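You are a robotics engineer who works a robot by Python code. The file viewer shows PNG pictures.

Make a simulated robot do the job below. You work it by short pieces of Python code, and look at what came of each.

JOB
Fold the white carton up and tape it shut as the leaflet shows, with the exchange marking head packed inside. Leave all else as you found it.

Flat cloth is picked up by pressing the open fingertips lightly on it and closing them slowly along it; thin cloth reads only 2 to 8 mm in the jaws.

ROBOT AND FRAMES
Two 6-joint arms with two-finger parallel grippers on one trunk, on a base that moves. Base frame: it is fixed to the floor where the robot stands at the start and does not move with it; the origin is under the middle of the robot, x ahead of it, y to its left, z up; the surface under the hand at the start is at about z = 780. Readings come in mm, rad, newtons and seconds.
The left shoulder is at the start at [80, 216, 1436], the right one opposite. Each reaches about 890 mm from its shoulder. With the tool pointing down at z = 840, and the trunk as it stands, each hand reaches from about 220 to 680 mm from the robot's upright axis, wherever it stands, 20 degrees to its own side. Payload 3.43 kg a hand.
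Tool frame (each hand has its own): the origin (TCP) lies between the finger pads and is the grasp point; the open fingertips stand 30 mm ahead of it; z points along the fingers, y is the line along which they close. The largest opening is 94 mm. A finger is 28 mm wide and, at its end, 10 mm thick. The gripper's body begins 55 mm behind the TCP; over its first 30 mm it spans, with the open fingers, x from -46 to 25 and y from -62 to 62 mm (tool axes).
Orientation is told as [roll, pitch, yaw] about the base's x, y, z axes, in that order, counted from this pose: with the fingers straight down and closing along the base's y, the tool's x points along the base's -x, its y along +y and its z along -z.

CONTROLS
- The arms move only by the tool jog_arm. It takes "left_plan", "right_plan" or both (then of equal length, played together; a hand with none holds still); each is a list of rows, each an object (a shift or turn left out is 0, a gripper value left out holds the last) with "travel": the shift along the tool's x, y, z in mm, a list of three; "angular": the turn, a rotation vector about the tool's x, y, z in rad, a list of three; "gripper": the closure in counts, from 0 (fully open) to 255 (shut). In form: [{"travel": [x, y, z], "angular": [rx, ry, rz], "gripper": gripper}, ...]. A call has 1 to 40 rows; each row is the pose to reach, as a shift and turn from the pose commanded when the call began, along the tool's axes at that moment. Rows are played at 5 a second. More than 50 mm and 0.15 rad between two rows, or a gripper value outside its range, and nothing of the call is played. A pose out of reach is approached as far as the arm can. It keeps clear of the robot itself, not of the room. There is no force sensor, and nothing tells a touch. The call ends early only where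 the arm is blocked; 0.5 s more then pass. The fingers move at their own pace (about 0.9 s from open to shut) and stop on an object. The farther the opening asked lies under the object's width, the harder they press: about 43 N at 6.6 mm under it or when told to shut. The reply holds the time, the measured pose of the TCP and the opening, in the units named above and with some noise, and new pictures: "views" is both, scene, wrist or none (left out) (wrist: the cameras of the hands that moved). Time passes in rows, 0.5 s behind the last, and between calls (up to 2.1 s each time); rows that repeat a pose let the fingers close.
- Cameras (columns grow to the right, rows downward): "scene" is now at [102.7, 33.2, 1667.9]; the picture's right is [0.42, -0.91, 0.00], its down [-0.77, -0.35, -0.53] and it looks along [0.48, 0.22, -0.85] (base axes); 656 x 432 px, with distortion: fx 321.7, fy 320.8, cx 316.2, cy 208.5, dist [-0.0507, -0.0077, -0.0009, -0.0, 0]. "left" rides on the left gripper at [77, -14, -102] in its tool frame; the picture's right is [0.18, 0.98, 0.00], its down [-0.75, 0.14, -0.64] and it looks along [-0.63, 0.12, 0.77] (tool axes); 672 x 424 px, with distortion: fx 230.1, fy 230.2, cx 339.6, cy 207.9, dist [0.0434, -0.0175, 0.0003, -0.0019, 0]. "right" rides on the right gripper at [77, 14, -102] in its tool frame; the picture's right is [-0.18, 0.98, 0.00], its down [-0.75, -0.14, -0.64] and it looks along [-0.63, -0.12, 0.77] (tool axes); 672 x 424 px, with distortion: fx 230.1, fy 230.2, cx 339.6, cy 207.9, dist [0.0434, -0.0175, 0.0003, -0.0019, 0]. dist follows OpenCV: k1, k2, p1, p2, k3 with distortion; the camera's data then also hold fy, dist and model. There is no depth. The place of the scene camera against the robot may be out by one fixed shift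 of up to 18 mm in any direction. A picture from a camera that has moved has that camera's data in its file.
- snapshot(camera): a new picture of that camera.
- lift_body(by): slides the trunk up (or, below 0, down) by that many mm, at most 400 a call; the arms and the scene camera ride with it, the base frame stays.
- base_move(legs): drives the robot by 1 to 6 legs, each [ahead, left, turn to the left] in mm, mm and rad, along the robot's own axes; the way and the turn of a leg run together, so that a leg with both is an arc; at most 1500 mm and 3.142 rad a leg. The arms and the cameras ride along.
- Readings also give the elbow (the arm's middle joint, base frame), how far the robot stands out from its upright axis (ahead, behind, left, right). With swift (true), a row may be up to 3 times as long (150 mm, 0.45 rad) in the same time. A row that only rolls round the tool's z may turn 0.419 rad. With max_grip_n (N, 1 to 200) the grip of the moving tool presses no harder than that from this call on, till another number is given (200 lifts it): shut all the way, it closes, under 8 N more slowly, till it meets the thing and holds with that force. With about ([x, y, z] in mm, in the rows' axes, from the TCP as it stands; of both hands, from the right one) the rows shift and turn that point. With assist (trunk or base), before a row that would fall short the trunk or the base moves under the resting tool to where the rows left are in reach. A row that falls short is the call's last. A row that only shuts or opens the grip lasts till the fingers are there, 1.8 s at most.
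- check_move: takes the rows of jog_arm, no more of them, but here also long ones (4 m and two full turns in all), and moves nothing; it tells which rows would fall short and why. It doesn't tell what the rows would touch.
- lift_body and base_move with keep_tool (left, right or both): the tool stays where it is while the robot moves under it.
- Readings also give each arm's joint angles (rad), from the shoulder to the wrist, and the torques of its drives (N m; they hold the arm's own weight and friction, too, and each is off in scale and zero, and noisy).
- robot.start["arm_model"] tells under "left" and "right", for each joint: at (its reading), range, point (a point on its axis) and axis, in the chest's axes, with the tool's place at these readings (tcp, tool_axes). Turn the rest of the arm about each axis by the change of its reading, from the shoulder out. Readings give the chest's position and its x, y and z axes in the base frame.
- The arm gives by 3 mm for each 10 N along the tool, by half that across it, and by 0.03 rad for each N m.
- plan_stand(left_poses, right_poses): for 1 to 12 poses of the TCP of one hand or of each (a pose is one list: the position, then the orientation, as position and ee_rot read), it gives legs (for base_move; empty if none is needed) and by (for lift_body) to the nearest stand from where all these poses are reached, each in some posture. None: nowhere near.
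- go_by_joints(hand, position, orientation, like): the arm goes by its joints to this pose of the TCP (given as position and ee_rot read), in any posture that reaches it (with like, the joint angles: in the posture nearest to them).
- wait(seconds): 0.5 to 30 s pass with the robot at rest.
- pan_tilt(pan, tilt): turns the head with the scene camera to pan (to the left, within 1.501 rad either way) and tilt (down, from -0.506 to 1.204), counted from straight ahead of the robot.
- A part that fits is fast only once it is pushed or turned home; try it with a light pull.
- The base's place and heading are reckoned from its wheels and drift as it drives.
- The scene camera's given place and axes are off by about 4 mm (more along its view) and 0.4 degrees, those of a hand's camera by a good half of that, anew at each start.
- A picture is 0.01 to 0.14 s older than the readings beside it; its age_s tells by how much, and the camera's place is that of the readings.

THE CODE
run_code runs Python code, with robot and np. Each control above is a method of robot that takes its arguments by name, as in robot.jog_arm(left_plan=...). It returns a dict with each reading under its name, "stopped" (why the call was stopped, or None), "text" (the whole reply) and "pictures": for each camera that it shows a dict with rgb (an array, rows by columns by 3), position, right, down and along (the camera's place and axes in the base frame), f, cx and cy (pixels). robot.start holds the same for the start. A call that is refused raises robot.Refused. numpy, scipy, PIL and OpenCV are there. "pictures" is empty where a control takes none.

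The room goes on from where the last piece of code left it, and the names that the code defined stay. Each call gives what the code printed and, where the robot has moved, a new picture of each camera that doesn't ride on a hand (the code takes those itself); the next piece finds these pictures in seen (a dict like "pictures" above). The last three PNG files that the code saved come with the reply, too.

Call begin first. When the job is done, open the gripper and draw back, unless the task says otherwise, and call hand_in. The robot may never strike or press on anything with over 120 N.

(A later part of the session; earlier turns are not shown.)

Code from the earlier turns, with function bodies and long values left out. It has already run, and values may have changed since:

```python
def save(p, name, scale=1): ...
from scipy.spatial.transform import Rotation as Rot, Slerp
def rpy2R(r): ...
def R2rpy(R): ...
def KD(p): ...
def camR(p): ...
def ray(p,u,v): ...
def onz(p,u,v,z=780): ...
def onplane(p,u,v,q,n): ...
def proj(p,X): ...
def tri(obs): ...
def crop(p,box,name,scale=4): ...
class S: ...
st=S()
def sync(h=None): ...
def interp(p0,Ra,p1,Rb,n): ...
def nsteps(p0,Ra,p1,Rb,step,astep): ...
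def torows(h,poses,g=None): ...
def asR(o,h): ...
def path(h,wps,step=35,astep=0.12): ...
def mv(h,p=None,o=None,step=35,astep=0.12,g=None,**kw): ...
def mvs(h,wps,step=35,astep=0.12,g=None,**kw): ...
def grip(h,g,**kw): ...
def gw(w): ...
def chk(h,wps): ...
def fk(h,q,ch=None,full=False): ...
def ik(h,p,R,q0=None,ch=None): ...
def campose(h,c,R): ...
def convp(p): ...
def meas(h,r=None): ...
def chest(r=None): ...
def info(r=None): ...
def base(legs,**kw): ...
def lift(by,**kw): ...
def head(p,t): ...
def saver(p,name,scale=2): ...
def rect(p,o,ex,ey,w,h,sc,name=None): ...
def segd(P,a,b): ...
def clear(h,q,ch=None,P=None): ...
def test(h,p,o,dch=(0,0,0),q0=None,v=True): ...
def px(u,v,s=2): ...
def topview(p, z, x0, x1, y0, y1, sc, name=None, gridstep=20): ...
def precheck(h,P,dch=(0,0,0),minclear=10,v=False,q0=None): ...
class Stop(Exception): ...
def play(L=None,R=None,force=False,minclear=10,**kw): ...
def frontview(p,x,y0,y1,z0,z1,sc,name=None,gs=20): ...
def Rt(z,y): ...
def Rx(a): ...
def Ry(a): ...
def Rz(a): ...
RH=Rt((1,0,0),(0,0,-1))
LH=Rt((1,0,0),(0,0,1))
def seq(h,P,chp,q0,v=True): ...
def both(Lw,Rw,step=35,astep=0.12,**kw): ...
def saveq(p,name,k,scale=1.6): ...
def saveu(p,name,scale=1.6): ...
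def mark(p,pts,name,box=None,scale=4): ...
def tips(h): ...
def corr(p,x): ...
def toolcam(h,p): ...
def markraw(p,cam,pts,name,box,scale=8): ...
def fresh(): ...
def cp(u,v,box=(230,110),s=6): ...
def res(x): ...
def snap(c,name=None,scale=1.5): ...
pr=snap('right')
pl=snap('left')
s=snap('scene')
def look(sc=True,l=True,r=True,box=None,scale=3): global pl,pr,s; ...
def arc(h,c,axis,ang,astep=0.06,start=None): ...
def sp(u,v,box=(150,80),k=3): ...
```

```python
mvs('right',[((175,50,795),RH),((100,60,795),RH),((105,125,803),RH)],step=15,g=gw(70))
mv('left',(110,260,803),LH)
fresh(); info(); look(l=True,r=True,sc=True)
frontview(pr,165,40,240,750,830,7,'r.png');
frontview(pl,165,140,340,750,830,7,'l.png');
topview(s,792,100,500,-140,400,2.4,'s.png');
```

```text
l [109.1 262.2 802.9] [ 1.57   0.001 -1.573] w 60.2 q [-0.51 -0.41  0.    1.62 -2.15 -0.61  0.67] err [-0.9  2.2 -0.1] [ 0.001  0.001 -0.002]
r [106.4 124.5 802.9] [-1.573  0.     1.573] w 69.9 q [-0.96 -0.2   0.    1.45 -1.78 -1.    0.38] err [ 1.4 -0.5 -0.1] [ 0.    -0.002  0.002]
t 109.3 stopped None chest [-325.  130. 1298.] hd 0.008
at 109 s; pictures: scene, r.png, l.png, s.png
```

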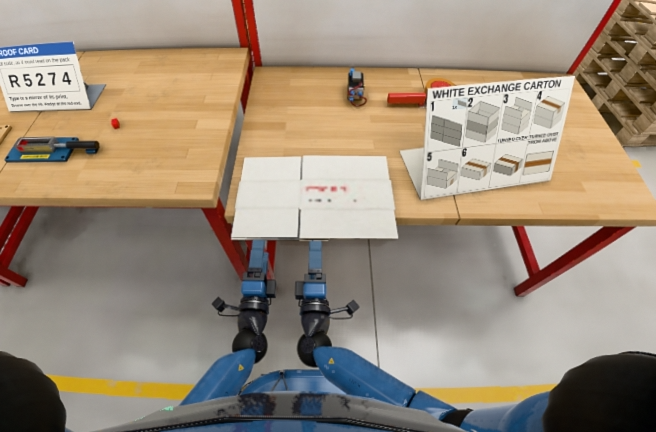

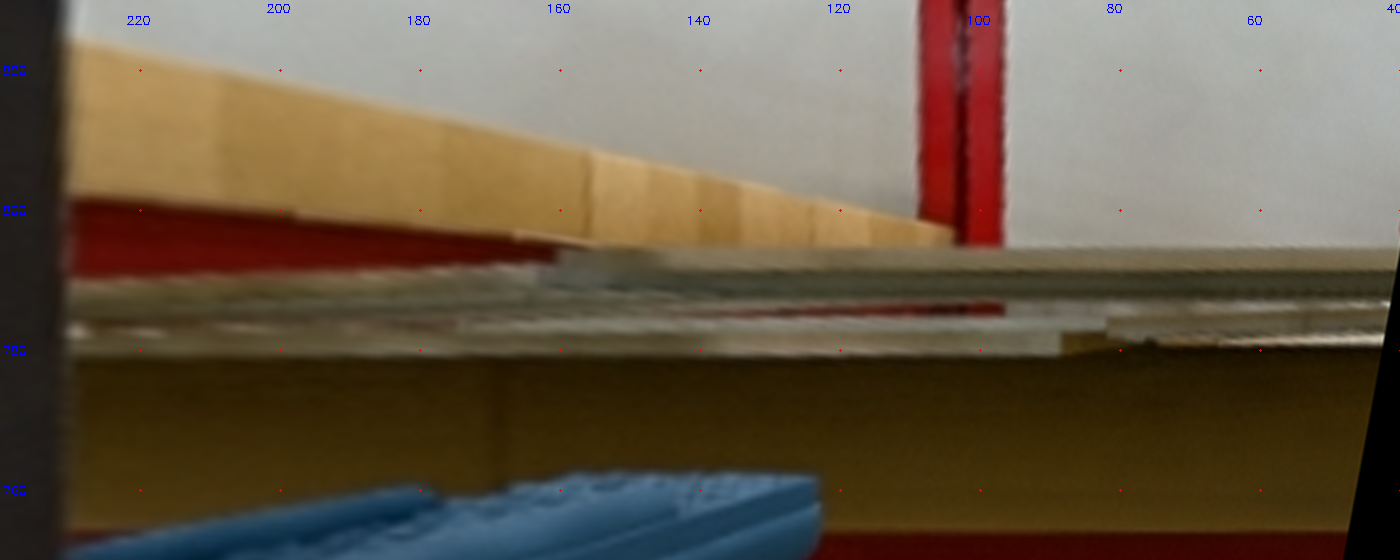

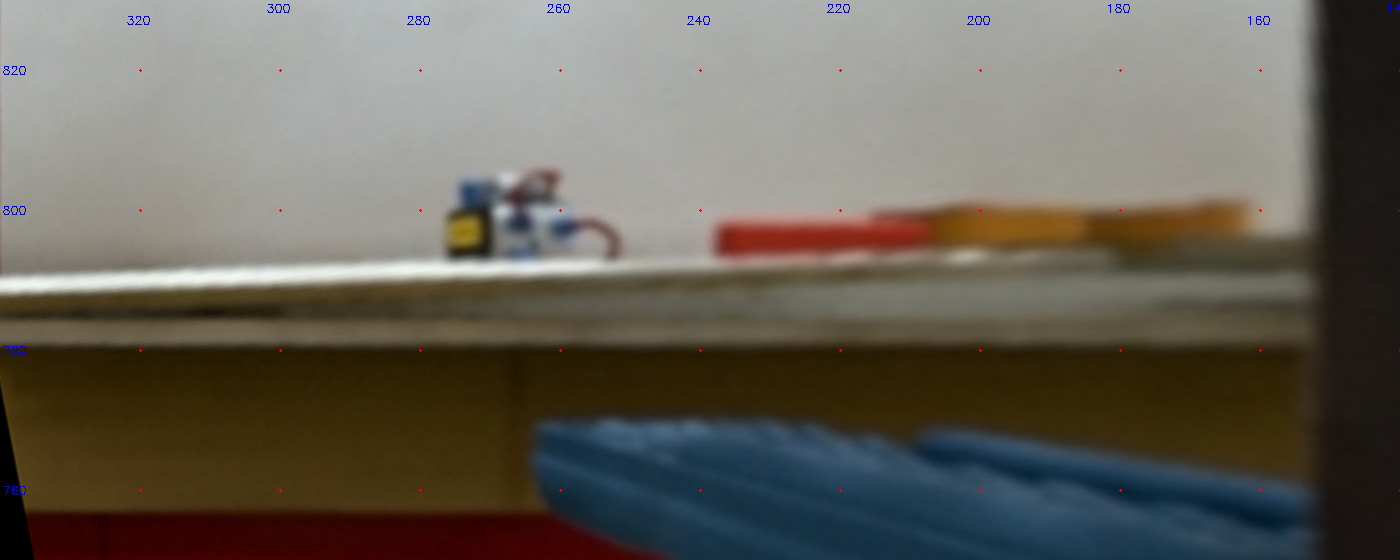

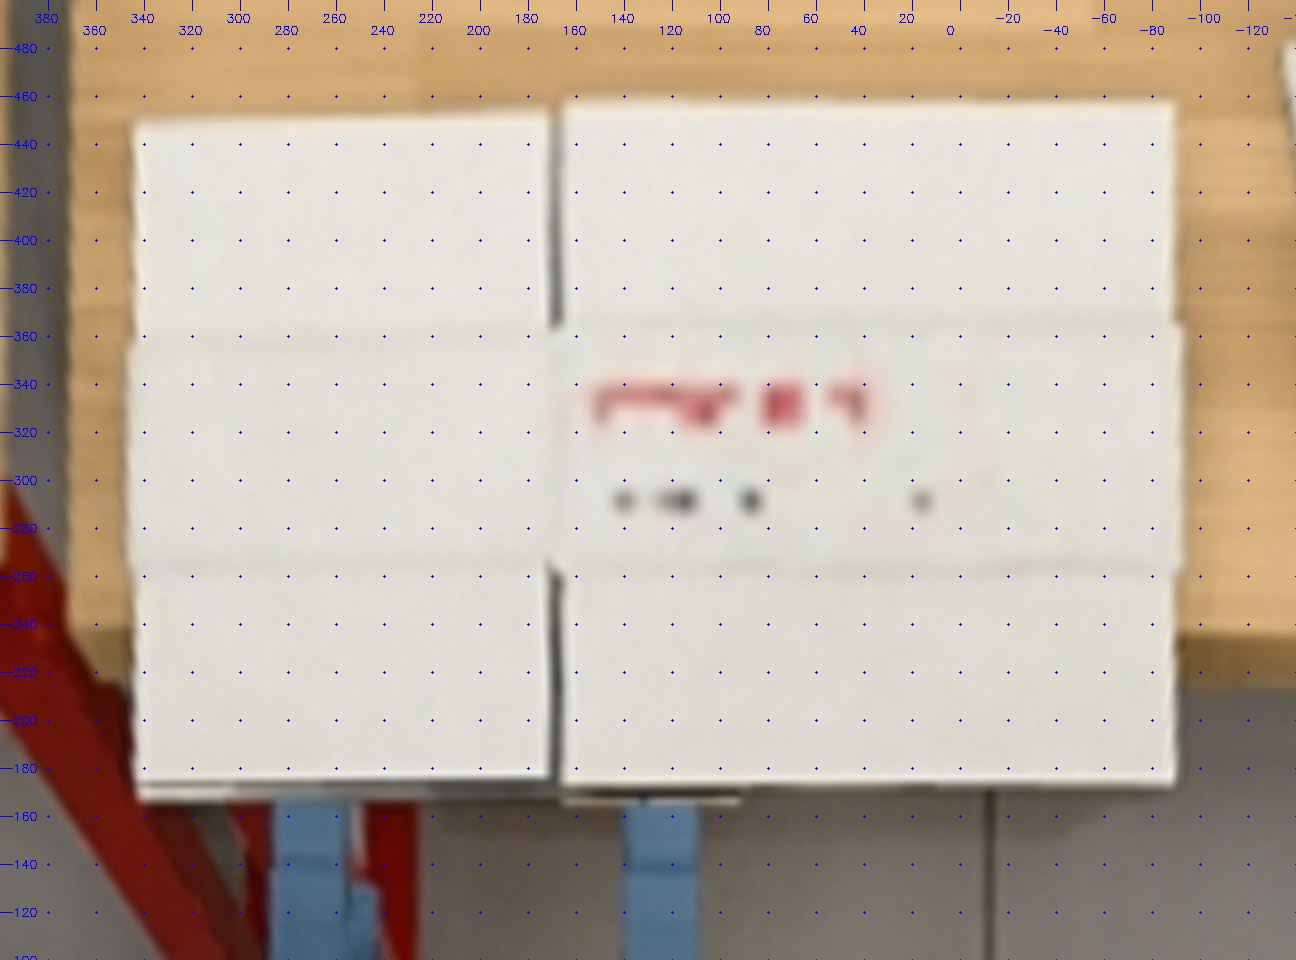

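```python
mv('left',(100,290,803),LH)
mv('right',(135,125,806.5),RH,g=gw(32),step=10); grip('right',gw(32)); fresh(); info()
pr=snap('right'); frontview(pr,170,70,170,765,825,13,'r.png',gs=10);
```

```text
l [ 97.5 291.3 801.4] [ 1.57   0.001 -1.573] w 60.2 q [-0.37 -0.47  0.    1.64 -2.37 -0.52  0.87] err [-2.5  1.3 -1.6] [ 0.001  0.001 -0.002]
r [137.4 123.7 806.8] [-1.573  0.     1.573] w 32.0 q [-0.87 -0.16  0.    1.43 -1.81 -0.91  0.38] err [ 2.4 -1.3  0.3] [ 0.    -0.002  0.002]
t 112.2 stopped None chest [-326.  130. 1298.] hd 0.008
at 112 s; pictures: scene, r.png
```

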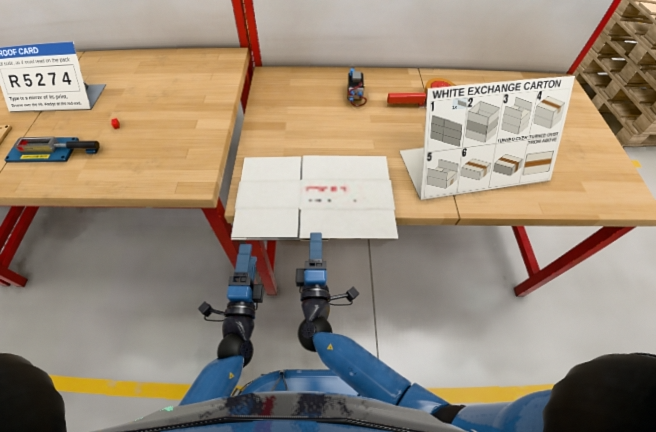

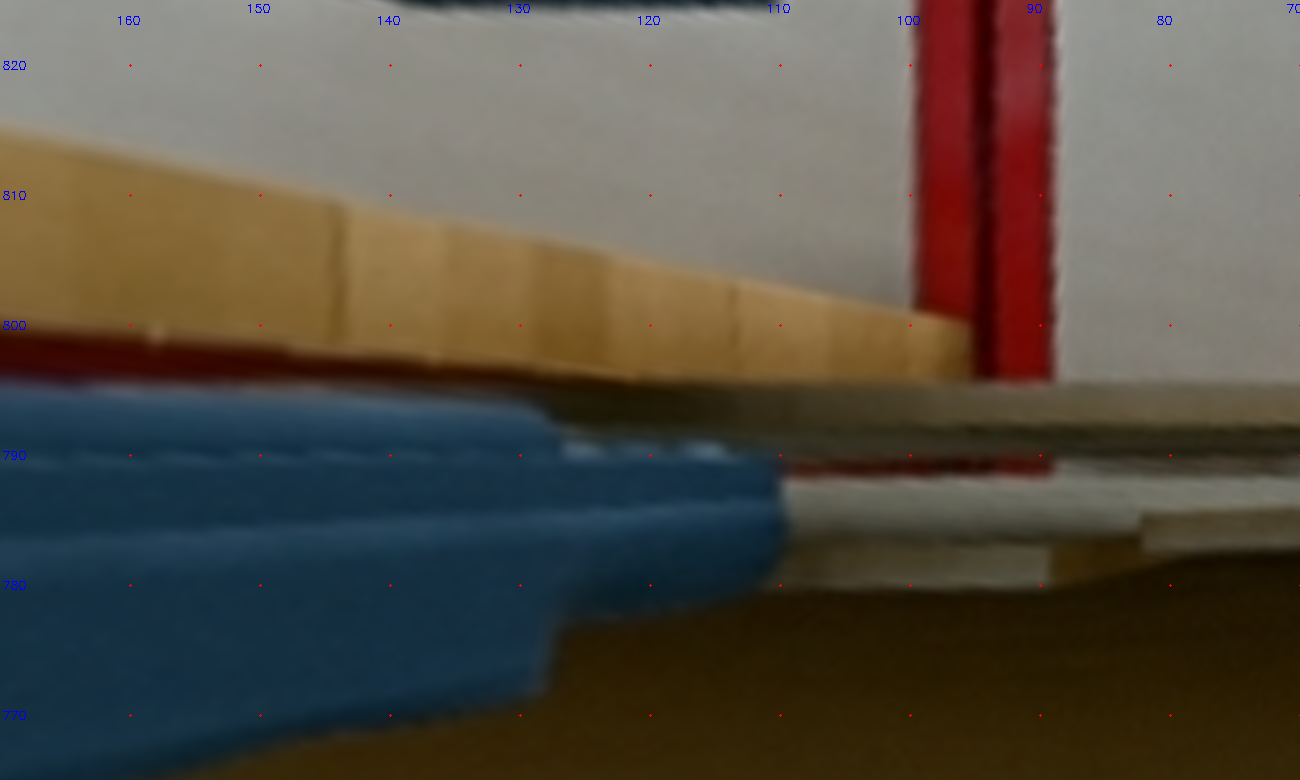

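```python
mv('right',(135,125,808.3),RH); 
mv('right',(152,125,808.3),RH,step=2); info()
pr=snap('right'); frontview(pr,172,70,170,765,825,13,'r.png',gs=10);
s=snap('scene'); topview(s,792,100,500,-140,400,2,'s.png');
```

```text
l [ 97.5 291.3 801.4] [ 1.57   0.001 -1.573] w 60.2 q [-0.37 -0.47  0.    1.64 -2.37 -0.52  0.87] err [-2.5  1.3 -1.6] [ 0.001  0.001 -0.002]
r [152.4 124.  808.3] [-1.573  0.     1.573] w 32.0 q [-0.82 -0.13  0.    1.41 -1.83 -0.86  0.38] err [ 0.4 -1.  -0. ] [ 0.    -0.002  0.002]
t 115.0 stopped None chest [-326.  130. 1298.] hd 0.008
at 115 s; pictures: scene, r.png, s.png
```

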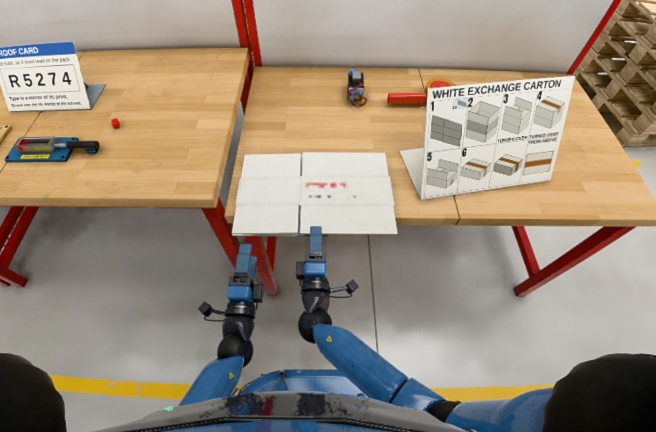

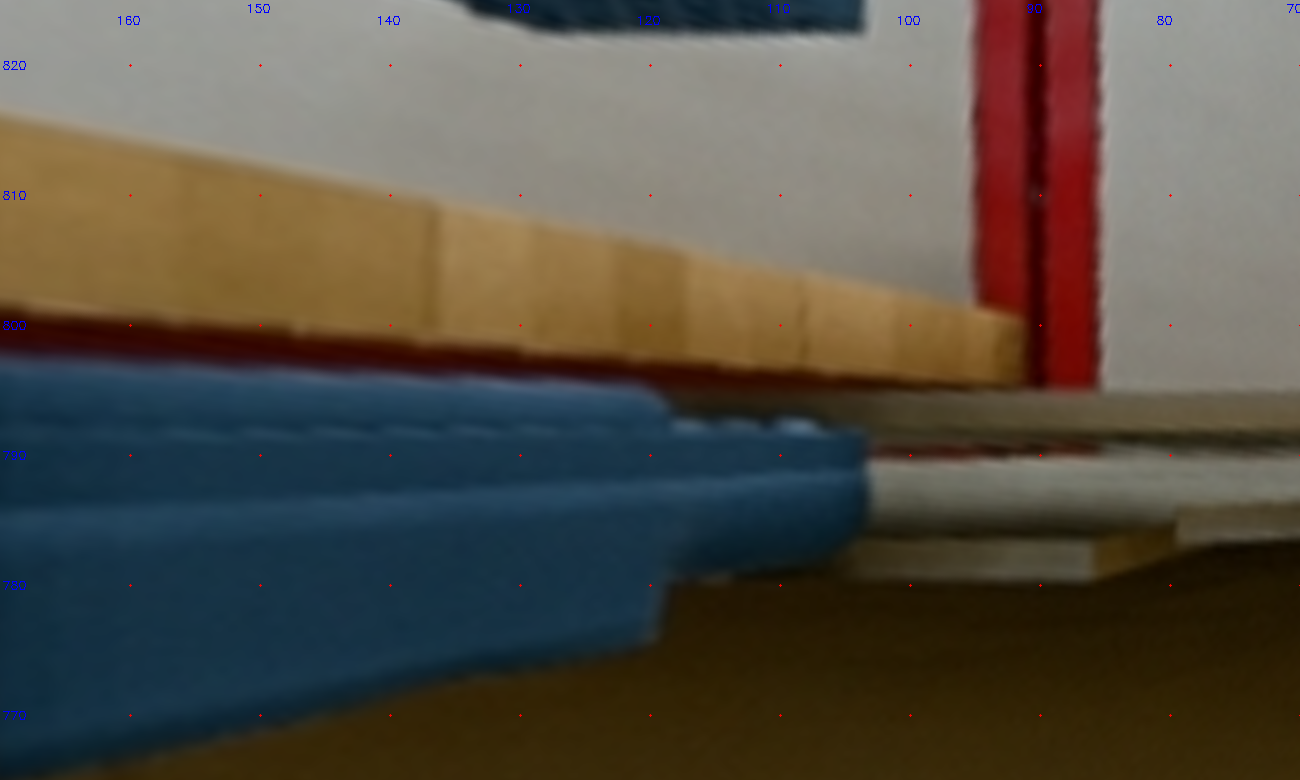

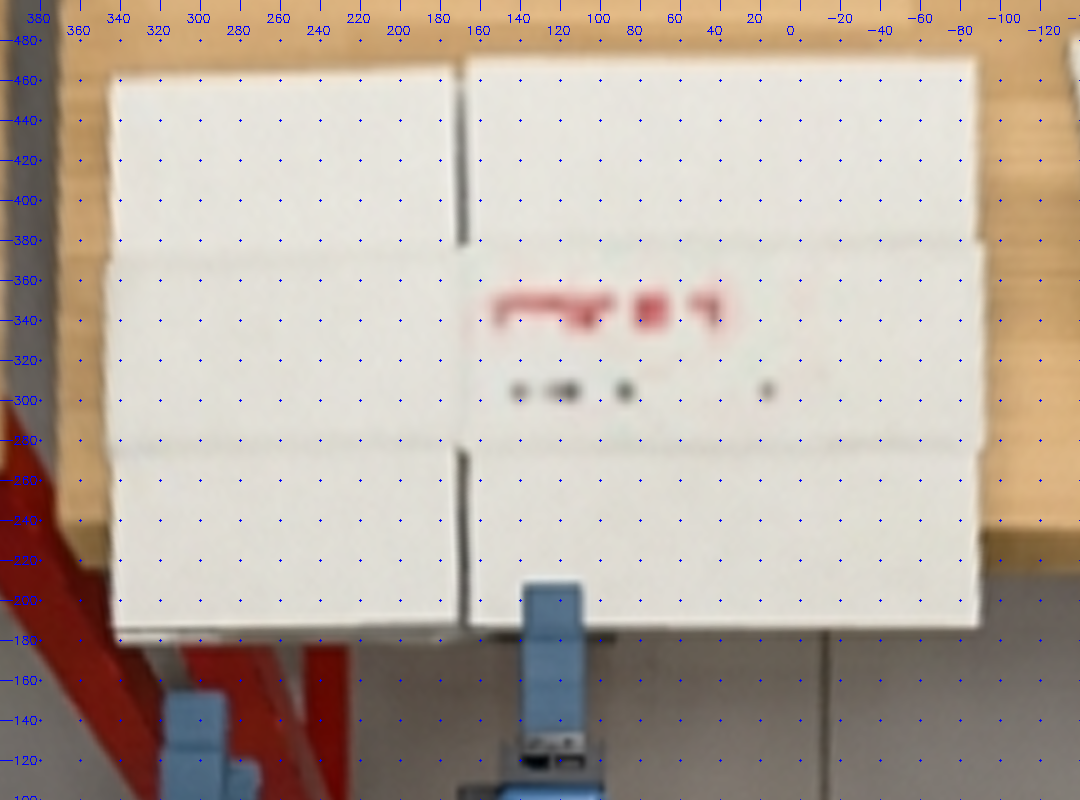

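```python
mv('right',(135,115,808.3),RH,step=10)
mv('left',(140,238,790),LH,g=gw(14),step=15); grip('left',gw(14)); mv('left',(145,238,779.5),LH,step=4); fresh(); info()
pl=snap('left'); frontview(pl,185,190,290,755,815,13,'l.png',gs=10);
s=snap('scene'); topview(s,785,130,260,60,360,4,'s.png');
```

```text
l [143.5 238.4 779.3] [ 1.572  0.001 -1.573] w 13.9 q [-0.52 -0.28  0.    1.44 -2.19 -0.65  0.72] err [-1.5  0.4 -0.2] [ 0.001 -0.001 -0.002]
r [136.  114.1 810.5] [-1.573  0.     1.573] w 32.0 q [-0.84 -0.18  0.    1.46 -1.82 -0.89  0.38] err [ 1.  -0.9  2.2] [ 0.    -0.002  0.002]
t 119.0 stopped None chest [-325.  130. 1298.] hd 0.008
at 119 s; pictures: scene, l.png, s.png
```

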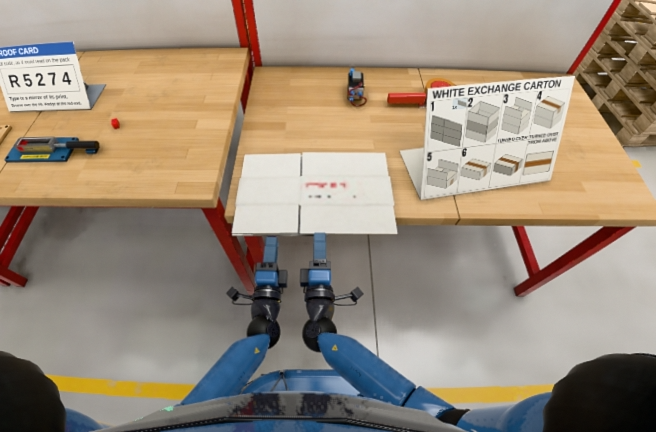

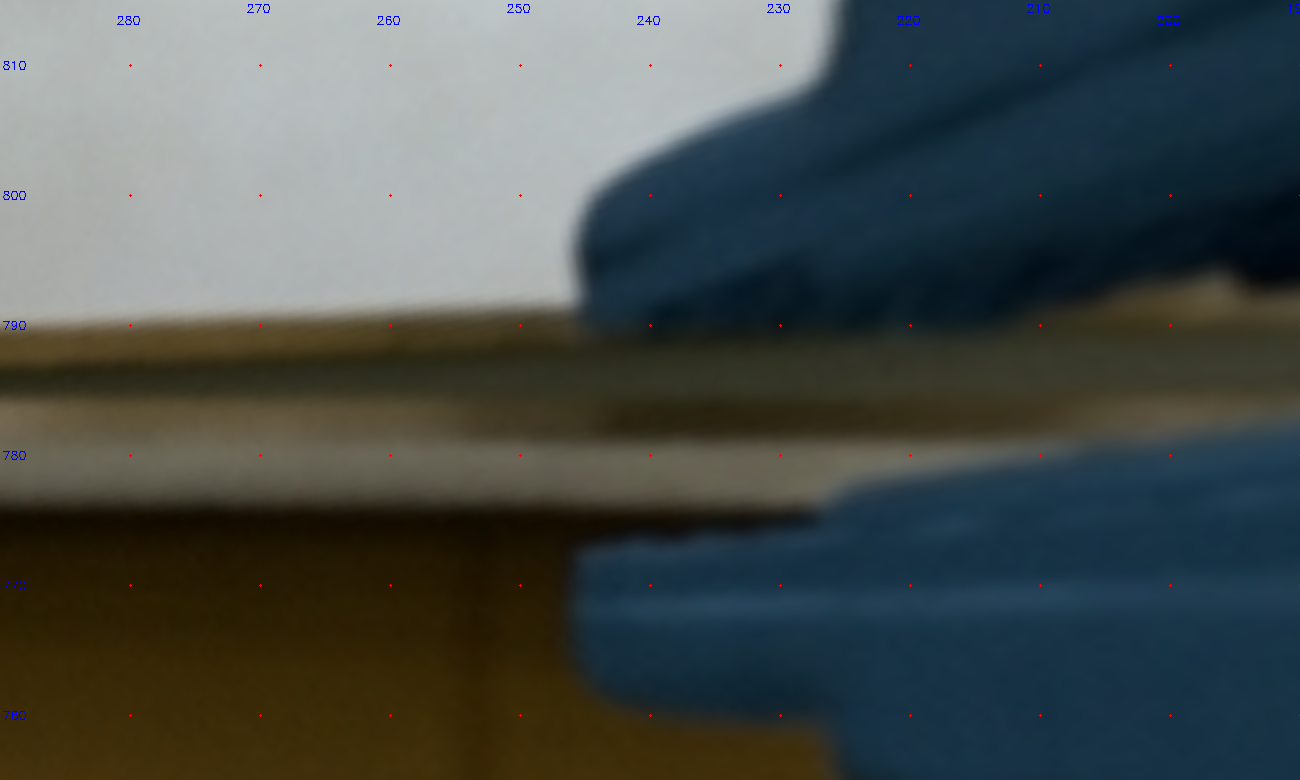

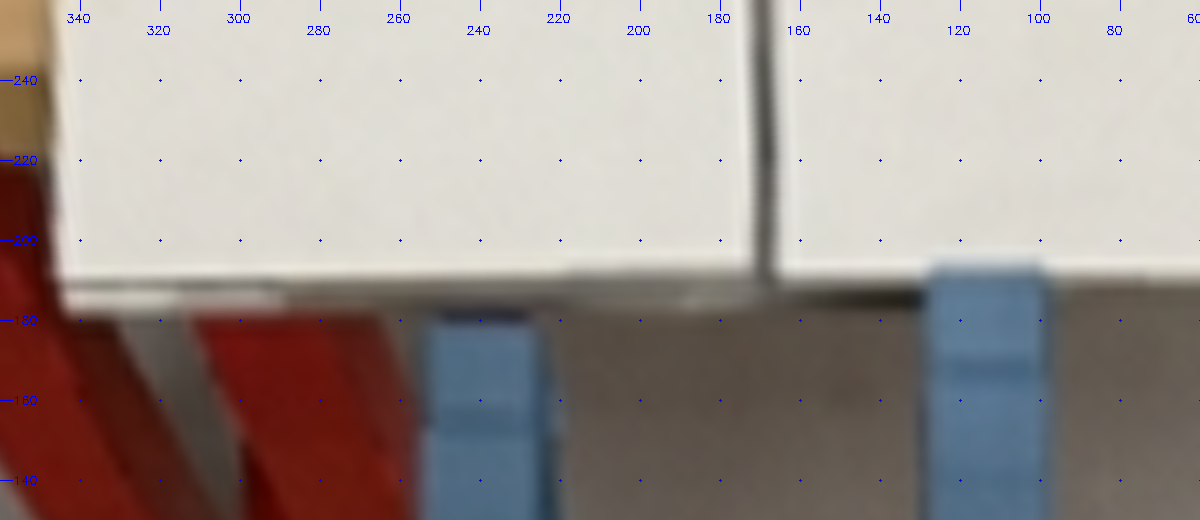

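```python
mv('left',(160,238,779.5),LH,step=2)
mv('left',(160,238,782.5),LH,step=3)
grip('left',255); fresh(); info()
pl=snap('left'); frontview(pl,187,190,290,755,815,13,'l.png',gs=10);
pr=snap('right'); frontview(pr,187,60,200,755,825,9,'r.png',gs=10);
s=snap('scene'); topview(s,792,100,500,-140,400,2,'s.png');
```

```text
l [157.8 237.9 780.8] [ 1.57   0.001 -1.573] w 2.3 q [-0.49 -0.24  0.    1.42 -2.21 -0.61  0.73] err [-2.2 -0.1 -1.7] [ 0.001  0.001 -0.002]
r [136.  114.1 810.5] [-1.573  0.     1.573] w 32.0 q [-0.84 -0.18  0.    1.46 -1.82 -0.89  0.38] err [ 1.  -0.9  2.2] [ 0.    -0.002  0.002]
t 122.7 stopped None chest [-325.  130. 1298.] hd 0.008
at 123 s; pictures: scene, l.png, r.png, s.png
```

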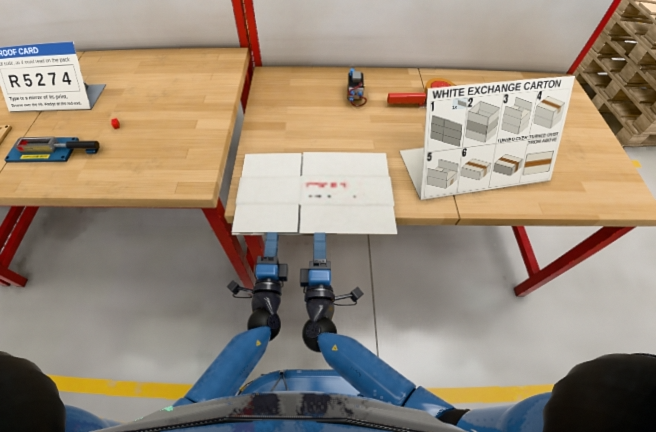

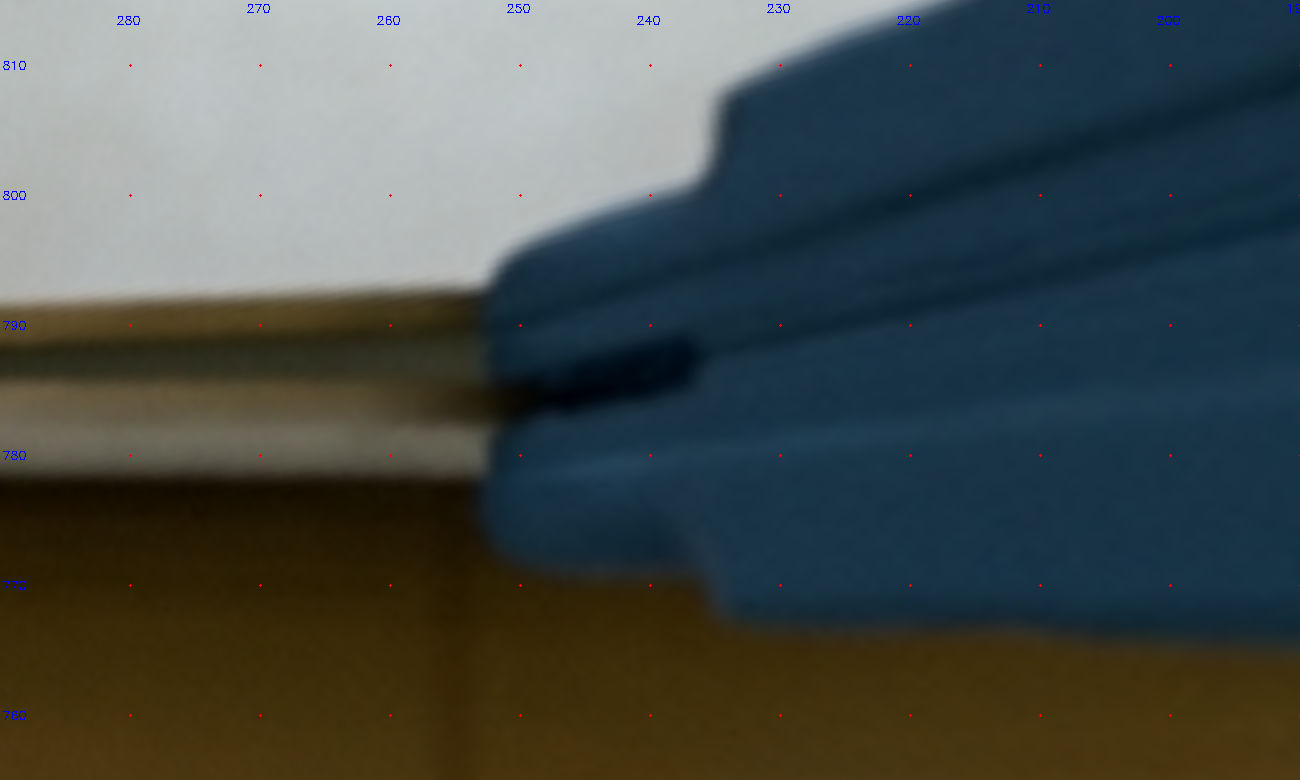

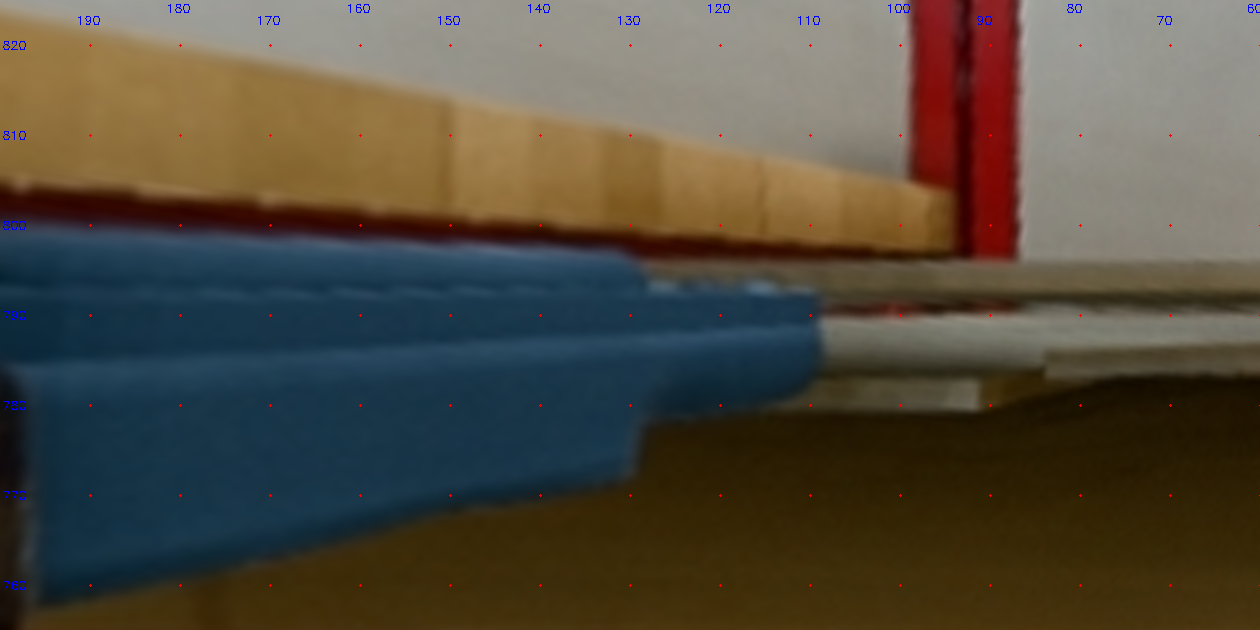

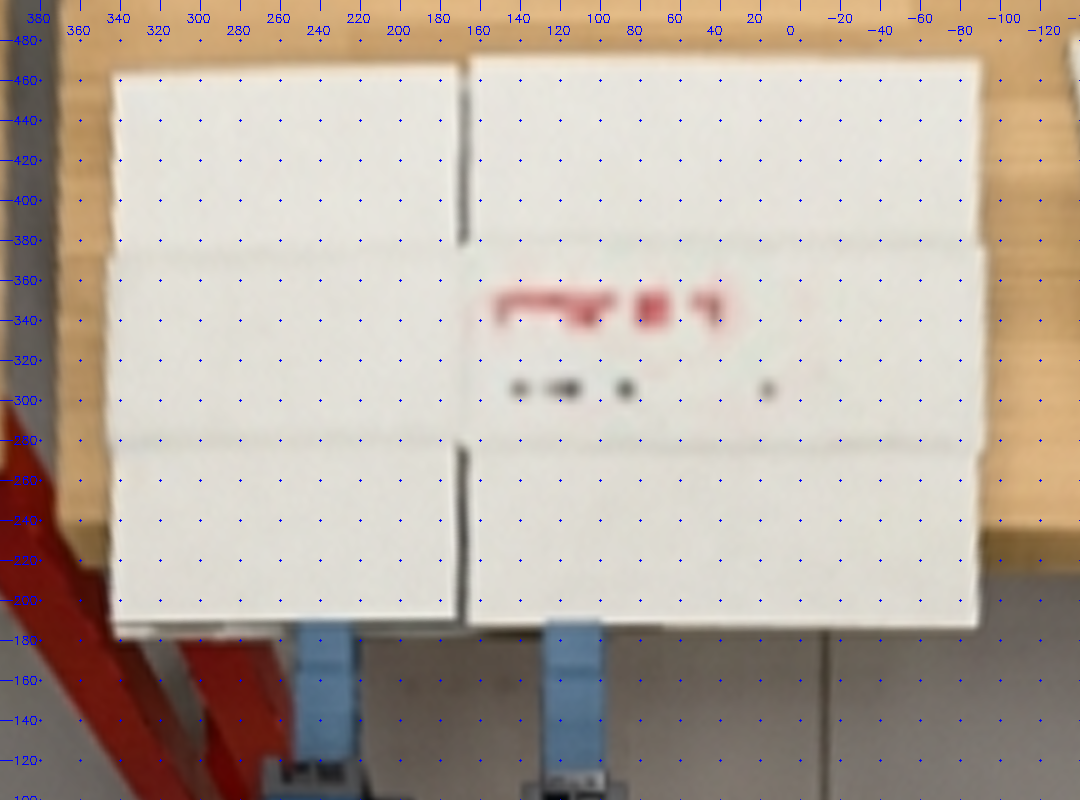

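```python
def at(pt,R,tool): return np.array(pt,float)-R@np.array(tool,float)
Ra=Ry(0.44)@RH; T=(0,16,30)
mvs('right',[(at((172,118,789),Ra,T),Ra)],step=10,astep=0.1)
mvs('right',[(at((181,118,788.5),Ra,T),Ra)],step=3); fresh(); info()
P,R=meas('right'); print('corner',P+R@np.array(T))
pr=snap('right'); frontview(pr,185,60,160,765,825,13,'r.png',gs=10);
mvs('right',[(at(c,Ra,T),Ra) for c in ((186.5,118,789.3),(187.5,118,791.5),(189,118,795),(192,118,798))],step=1.5); info()
pr=snap('right'); frontview(pr,185,60,160,765,825,13,'r2.png',gs=10);
pl=snap('left'); frontview(pl,187,190,290,755,815,13,'l.png',gs=10);
```

```text
l [157.9 237.9 780.8] [ 1.572  0.001 -1.573] w 2.3 q [-0.49 -0.24  0.    1.42 -2.21 -0.61  0.73] err [-2.1 -0.1 -1.7] [ 0.001 -0.001 -0.002]
r [162.  117.6 816.4] [-1.134  0.004  1.571] w 32.0 q [-0.74 -0.15  0.    1.74 -0.96 -0.86 -0.45] err [ 1.3 -0.4  0.6] [-0.004 -0.003  0.   ]
t 125.7 stopped None chest [-325.  130. 1298.] hd 0.008
corner [182.396 117.456 789.211]
l [158.3 237.9 781. ] [ 1.573  0.    -1.571] w 2.3 q [-0.49 -0.24  0.    1.42 -2.2  -0.62  0.73] err [-1.7 -0.1 -1.5] [-0.    -0.002 -0.   ]
r [172.4 117.8 826.7] [-1.13   0.004  1.572] w 32.1 q [-0.72 -0.13  0.    1.75 -0.92 -0.86 -0.5 ] err [ 0.7 -0.2  1.4] [-0.004  0.001  0.001]
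t 128.4 stopped None chest [-326.  130. 1298.] hd 0.008
at 128 s; pictures: scene, r.png, r2.png, l.png
```

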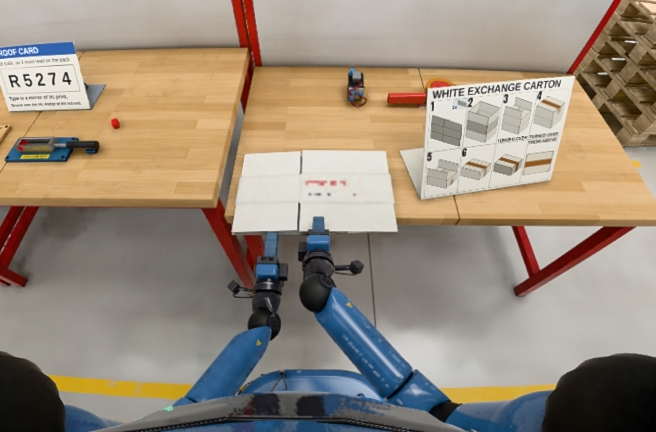

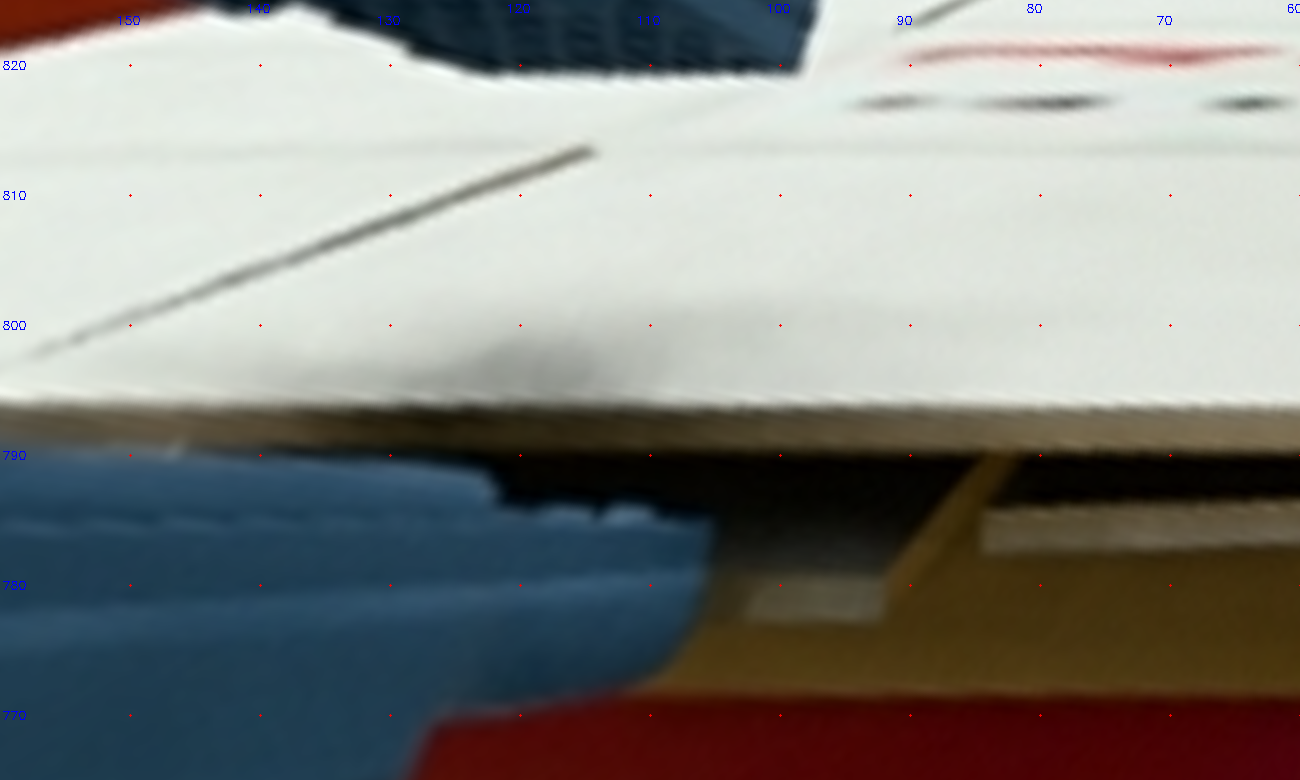

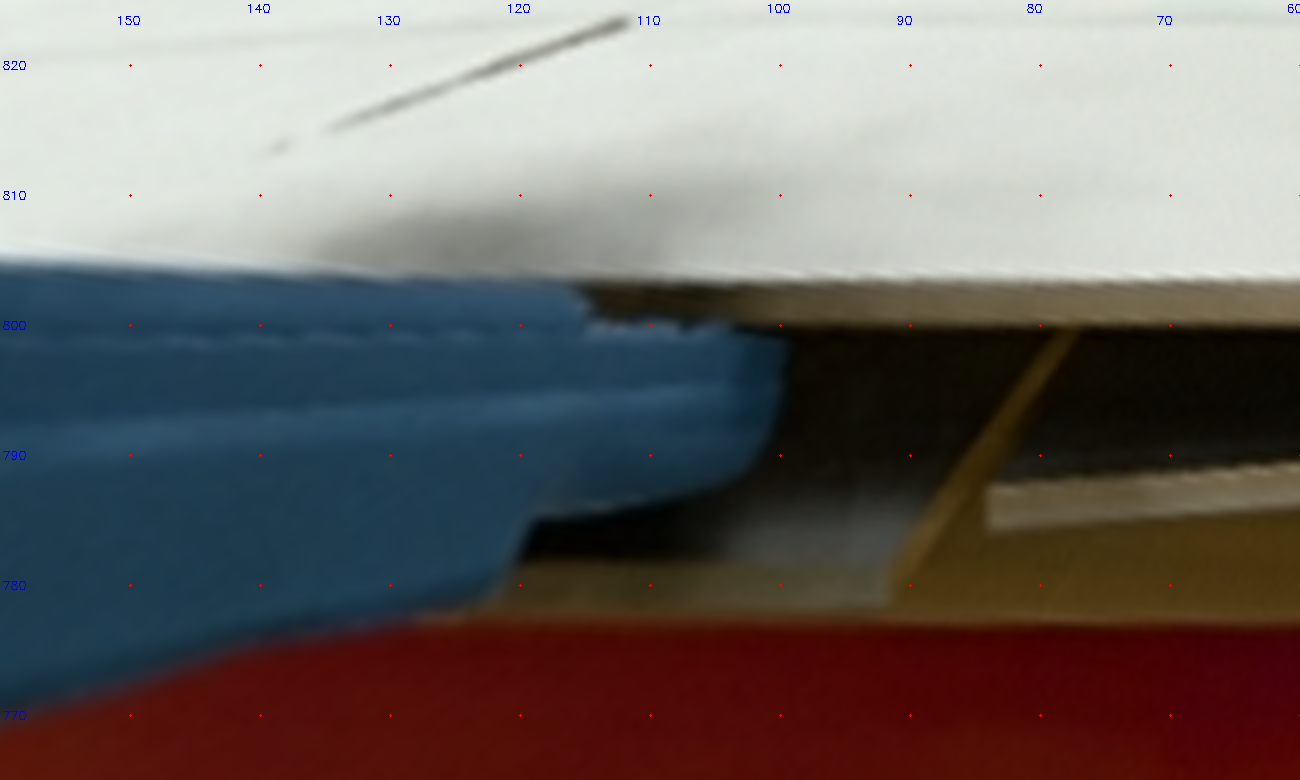

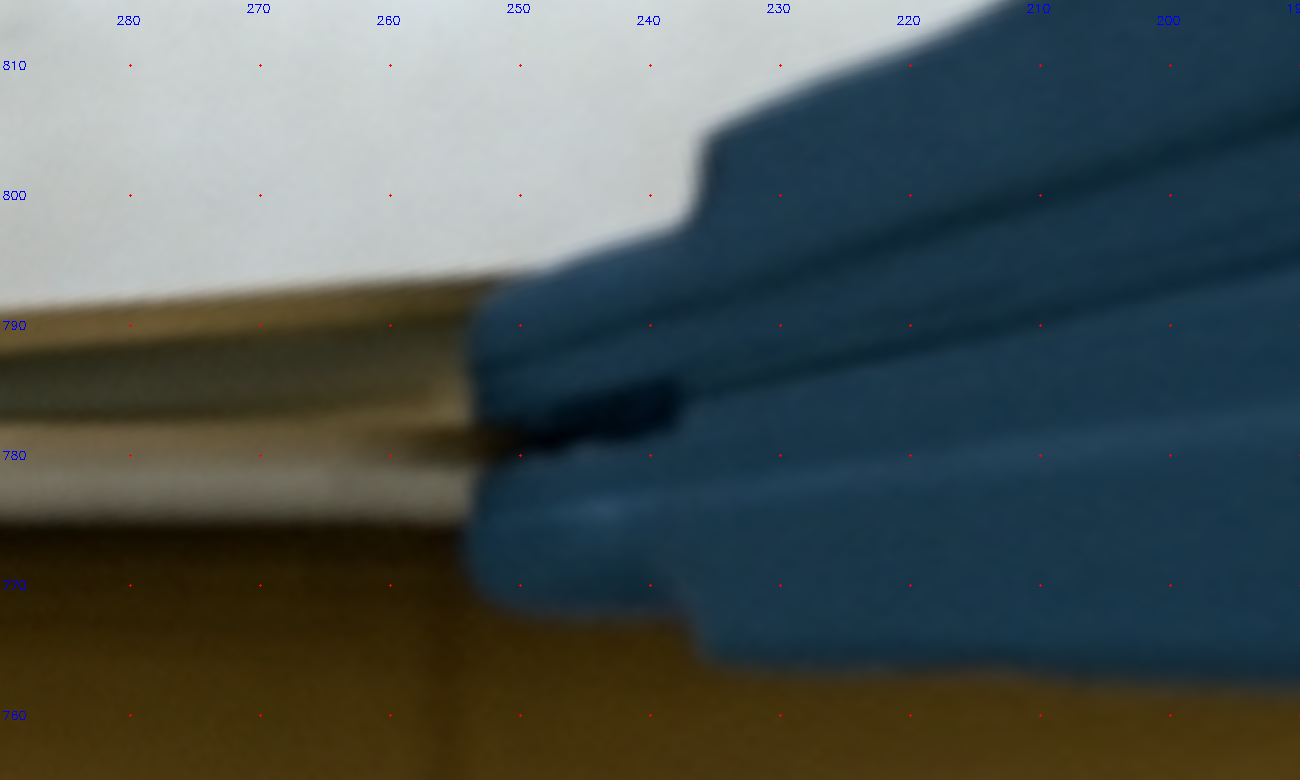

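```python
mvs('right',[(at((197,118,802),Ra,T),Ra),(at((203,118,807),Ry(0.1)@RH,T),Ry(0.1)@RH),(at((238,112,809),RH,T),RH)],step=4,astep=0.06); info()
look()
```

```text
l [158.1 238.1 780.8] [ 1.573  0.    -1.571] w 2.3 q [-0.49 -0.24  0.    1.42 -2.2  -0.62  0.73] err [-1.9  0.1 -1.7] [-0.    -0.002 -0.   ]
r [209.1 111.3 825.7] [-1.572  0.002  1.569] w 32.1 q [-0.66 -0.05  0.    1.4  -1.85 -0.71  0.36] err [ 1.1 -0.7  0.7] [-0.002 -0.001 -0.002]
t 132.0 stopped None chest [-325.  130. 1298.] hd 0.008
at 132 s; pictures: scene, l.png, r.png, s.png
```

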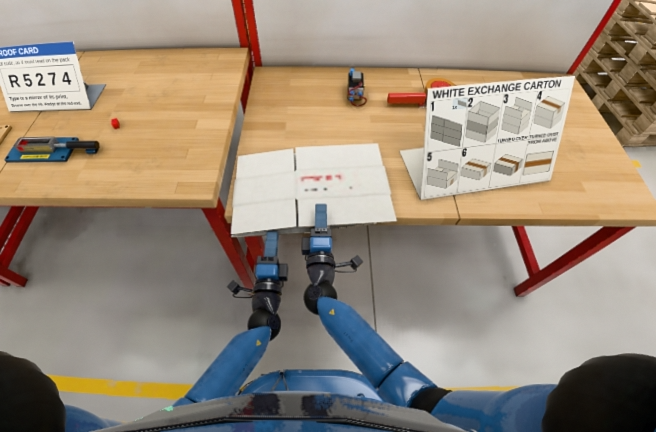

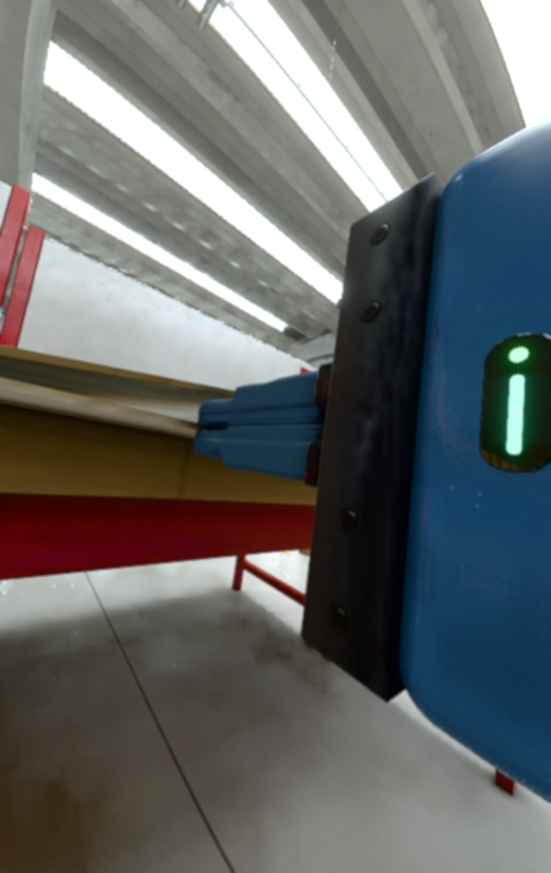

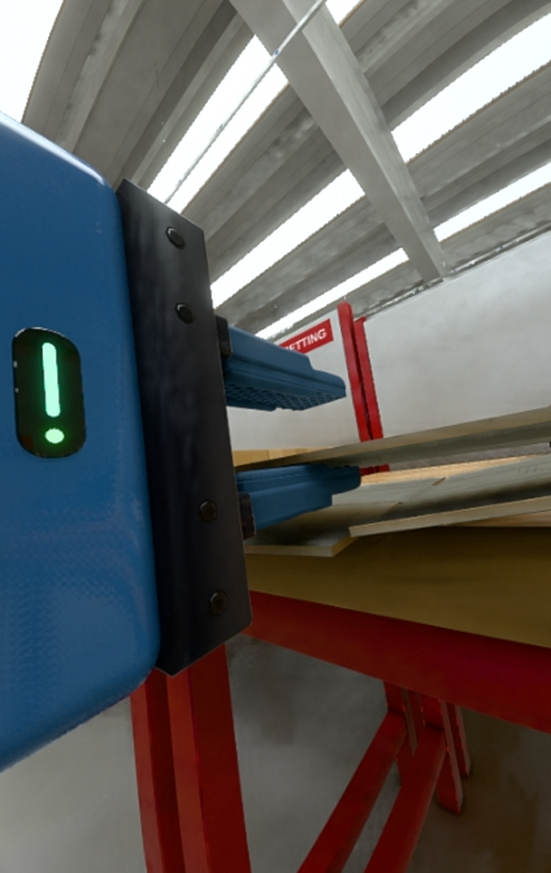

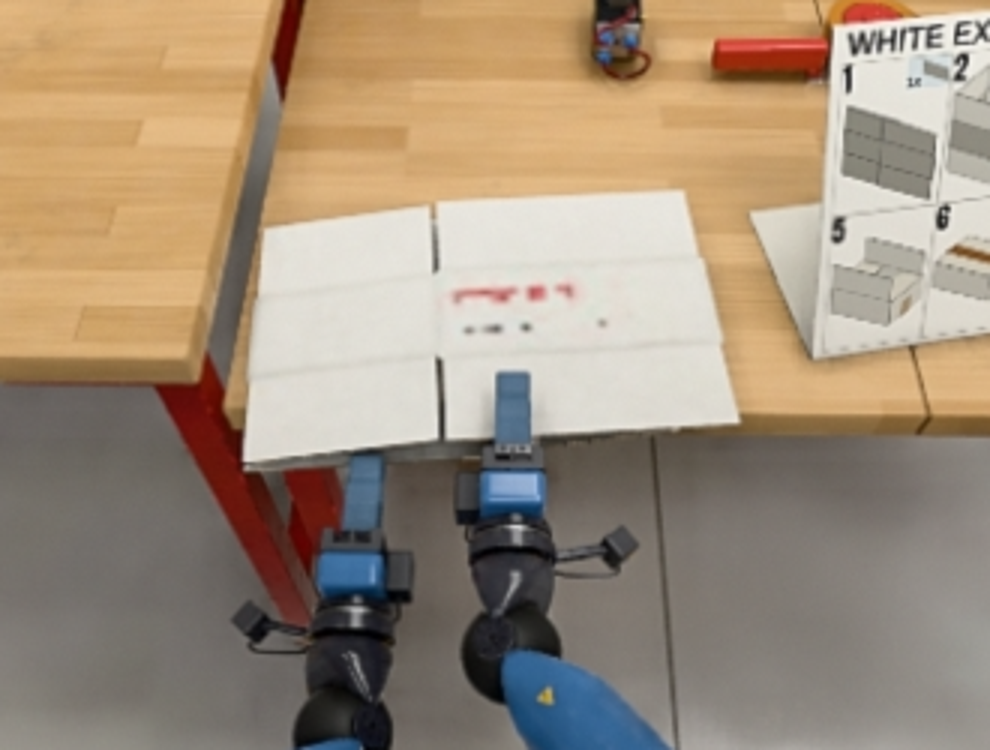

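```python
n=6
play(R=interp(*st.cmd['right'],np.array([208,112,811.]),RH,n),gr=[gw(32-(32)*(i+1)/n) for i in range(n)]); grip('right',255); fresh(); info()
s=snap('scene'); topview(s,812,100,520,-140,400,2.2,'s.png');
pl=snap('left'); saveu(pl,'l.png',1.3)
```

```text
l [158.1 238.  780.9] [ 1.573 -0.001 -1.573] w 2.3 q [-0.49 -0.24  0.    1.42 -2.21 -0.61  0.73] err [-1.9 -0.  -1.6] [-0.001 -0.002 -0.002]
r [209.2 112.  811.3] [-1.57   0.002  1.569] w 7.7 q [-0.67 -0.04  0.    1.33 -1.9  -0.72  0.42] err [ 1.2 -0.   0.3] [-0.002  0.001 -0.002]
t 134.5 stopped None chest [-325.  130. 1298.] hd 0.008
at 135 s; pictures: scene, s.png, l.png
```

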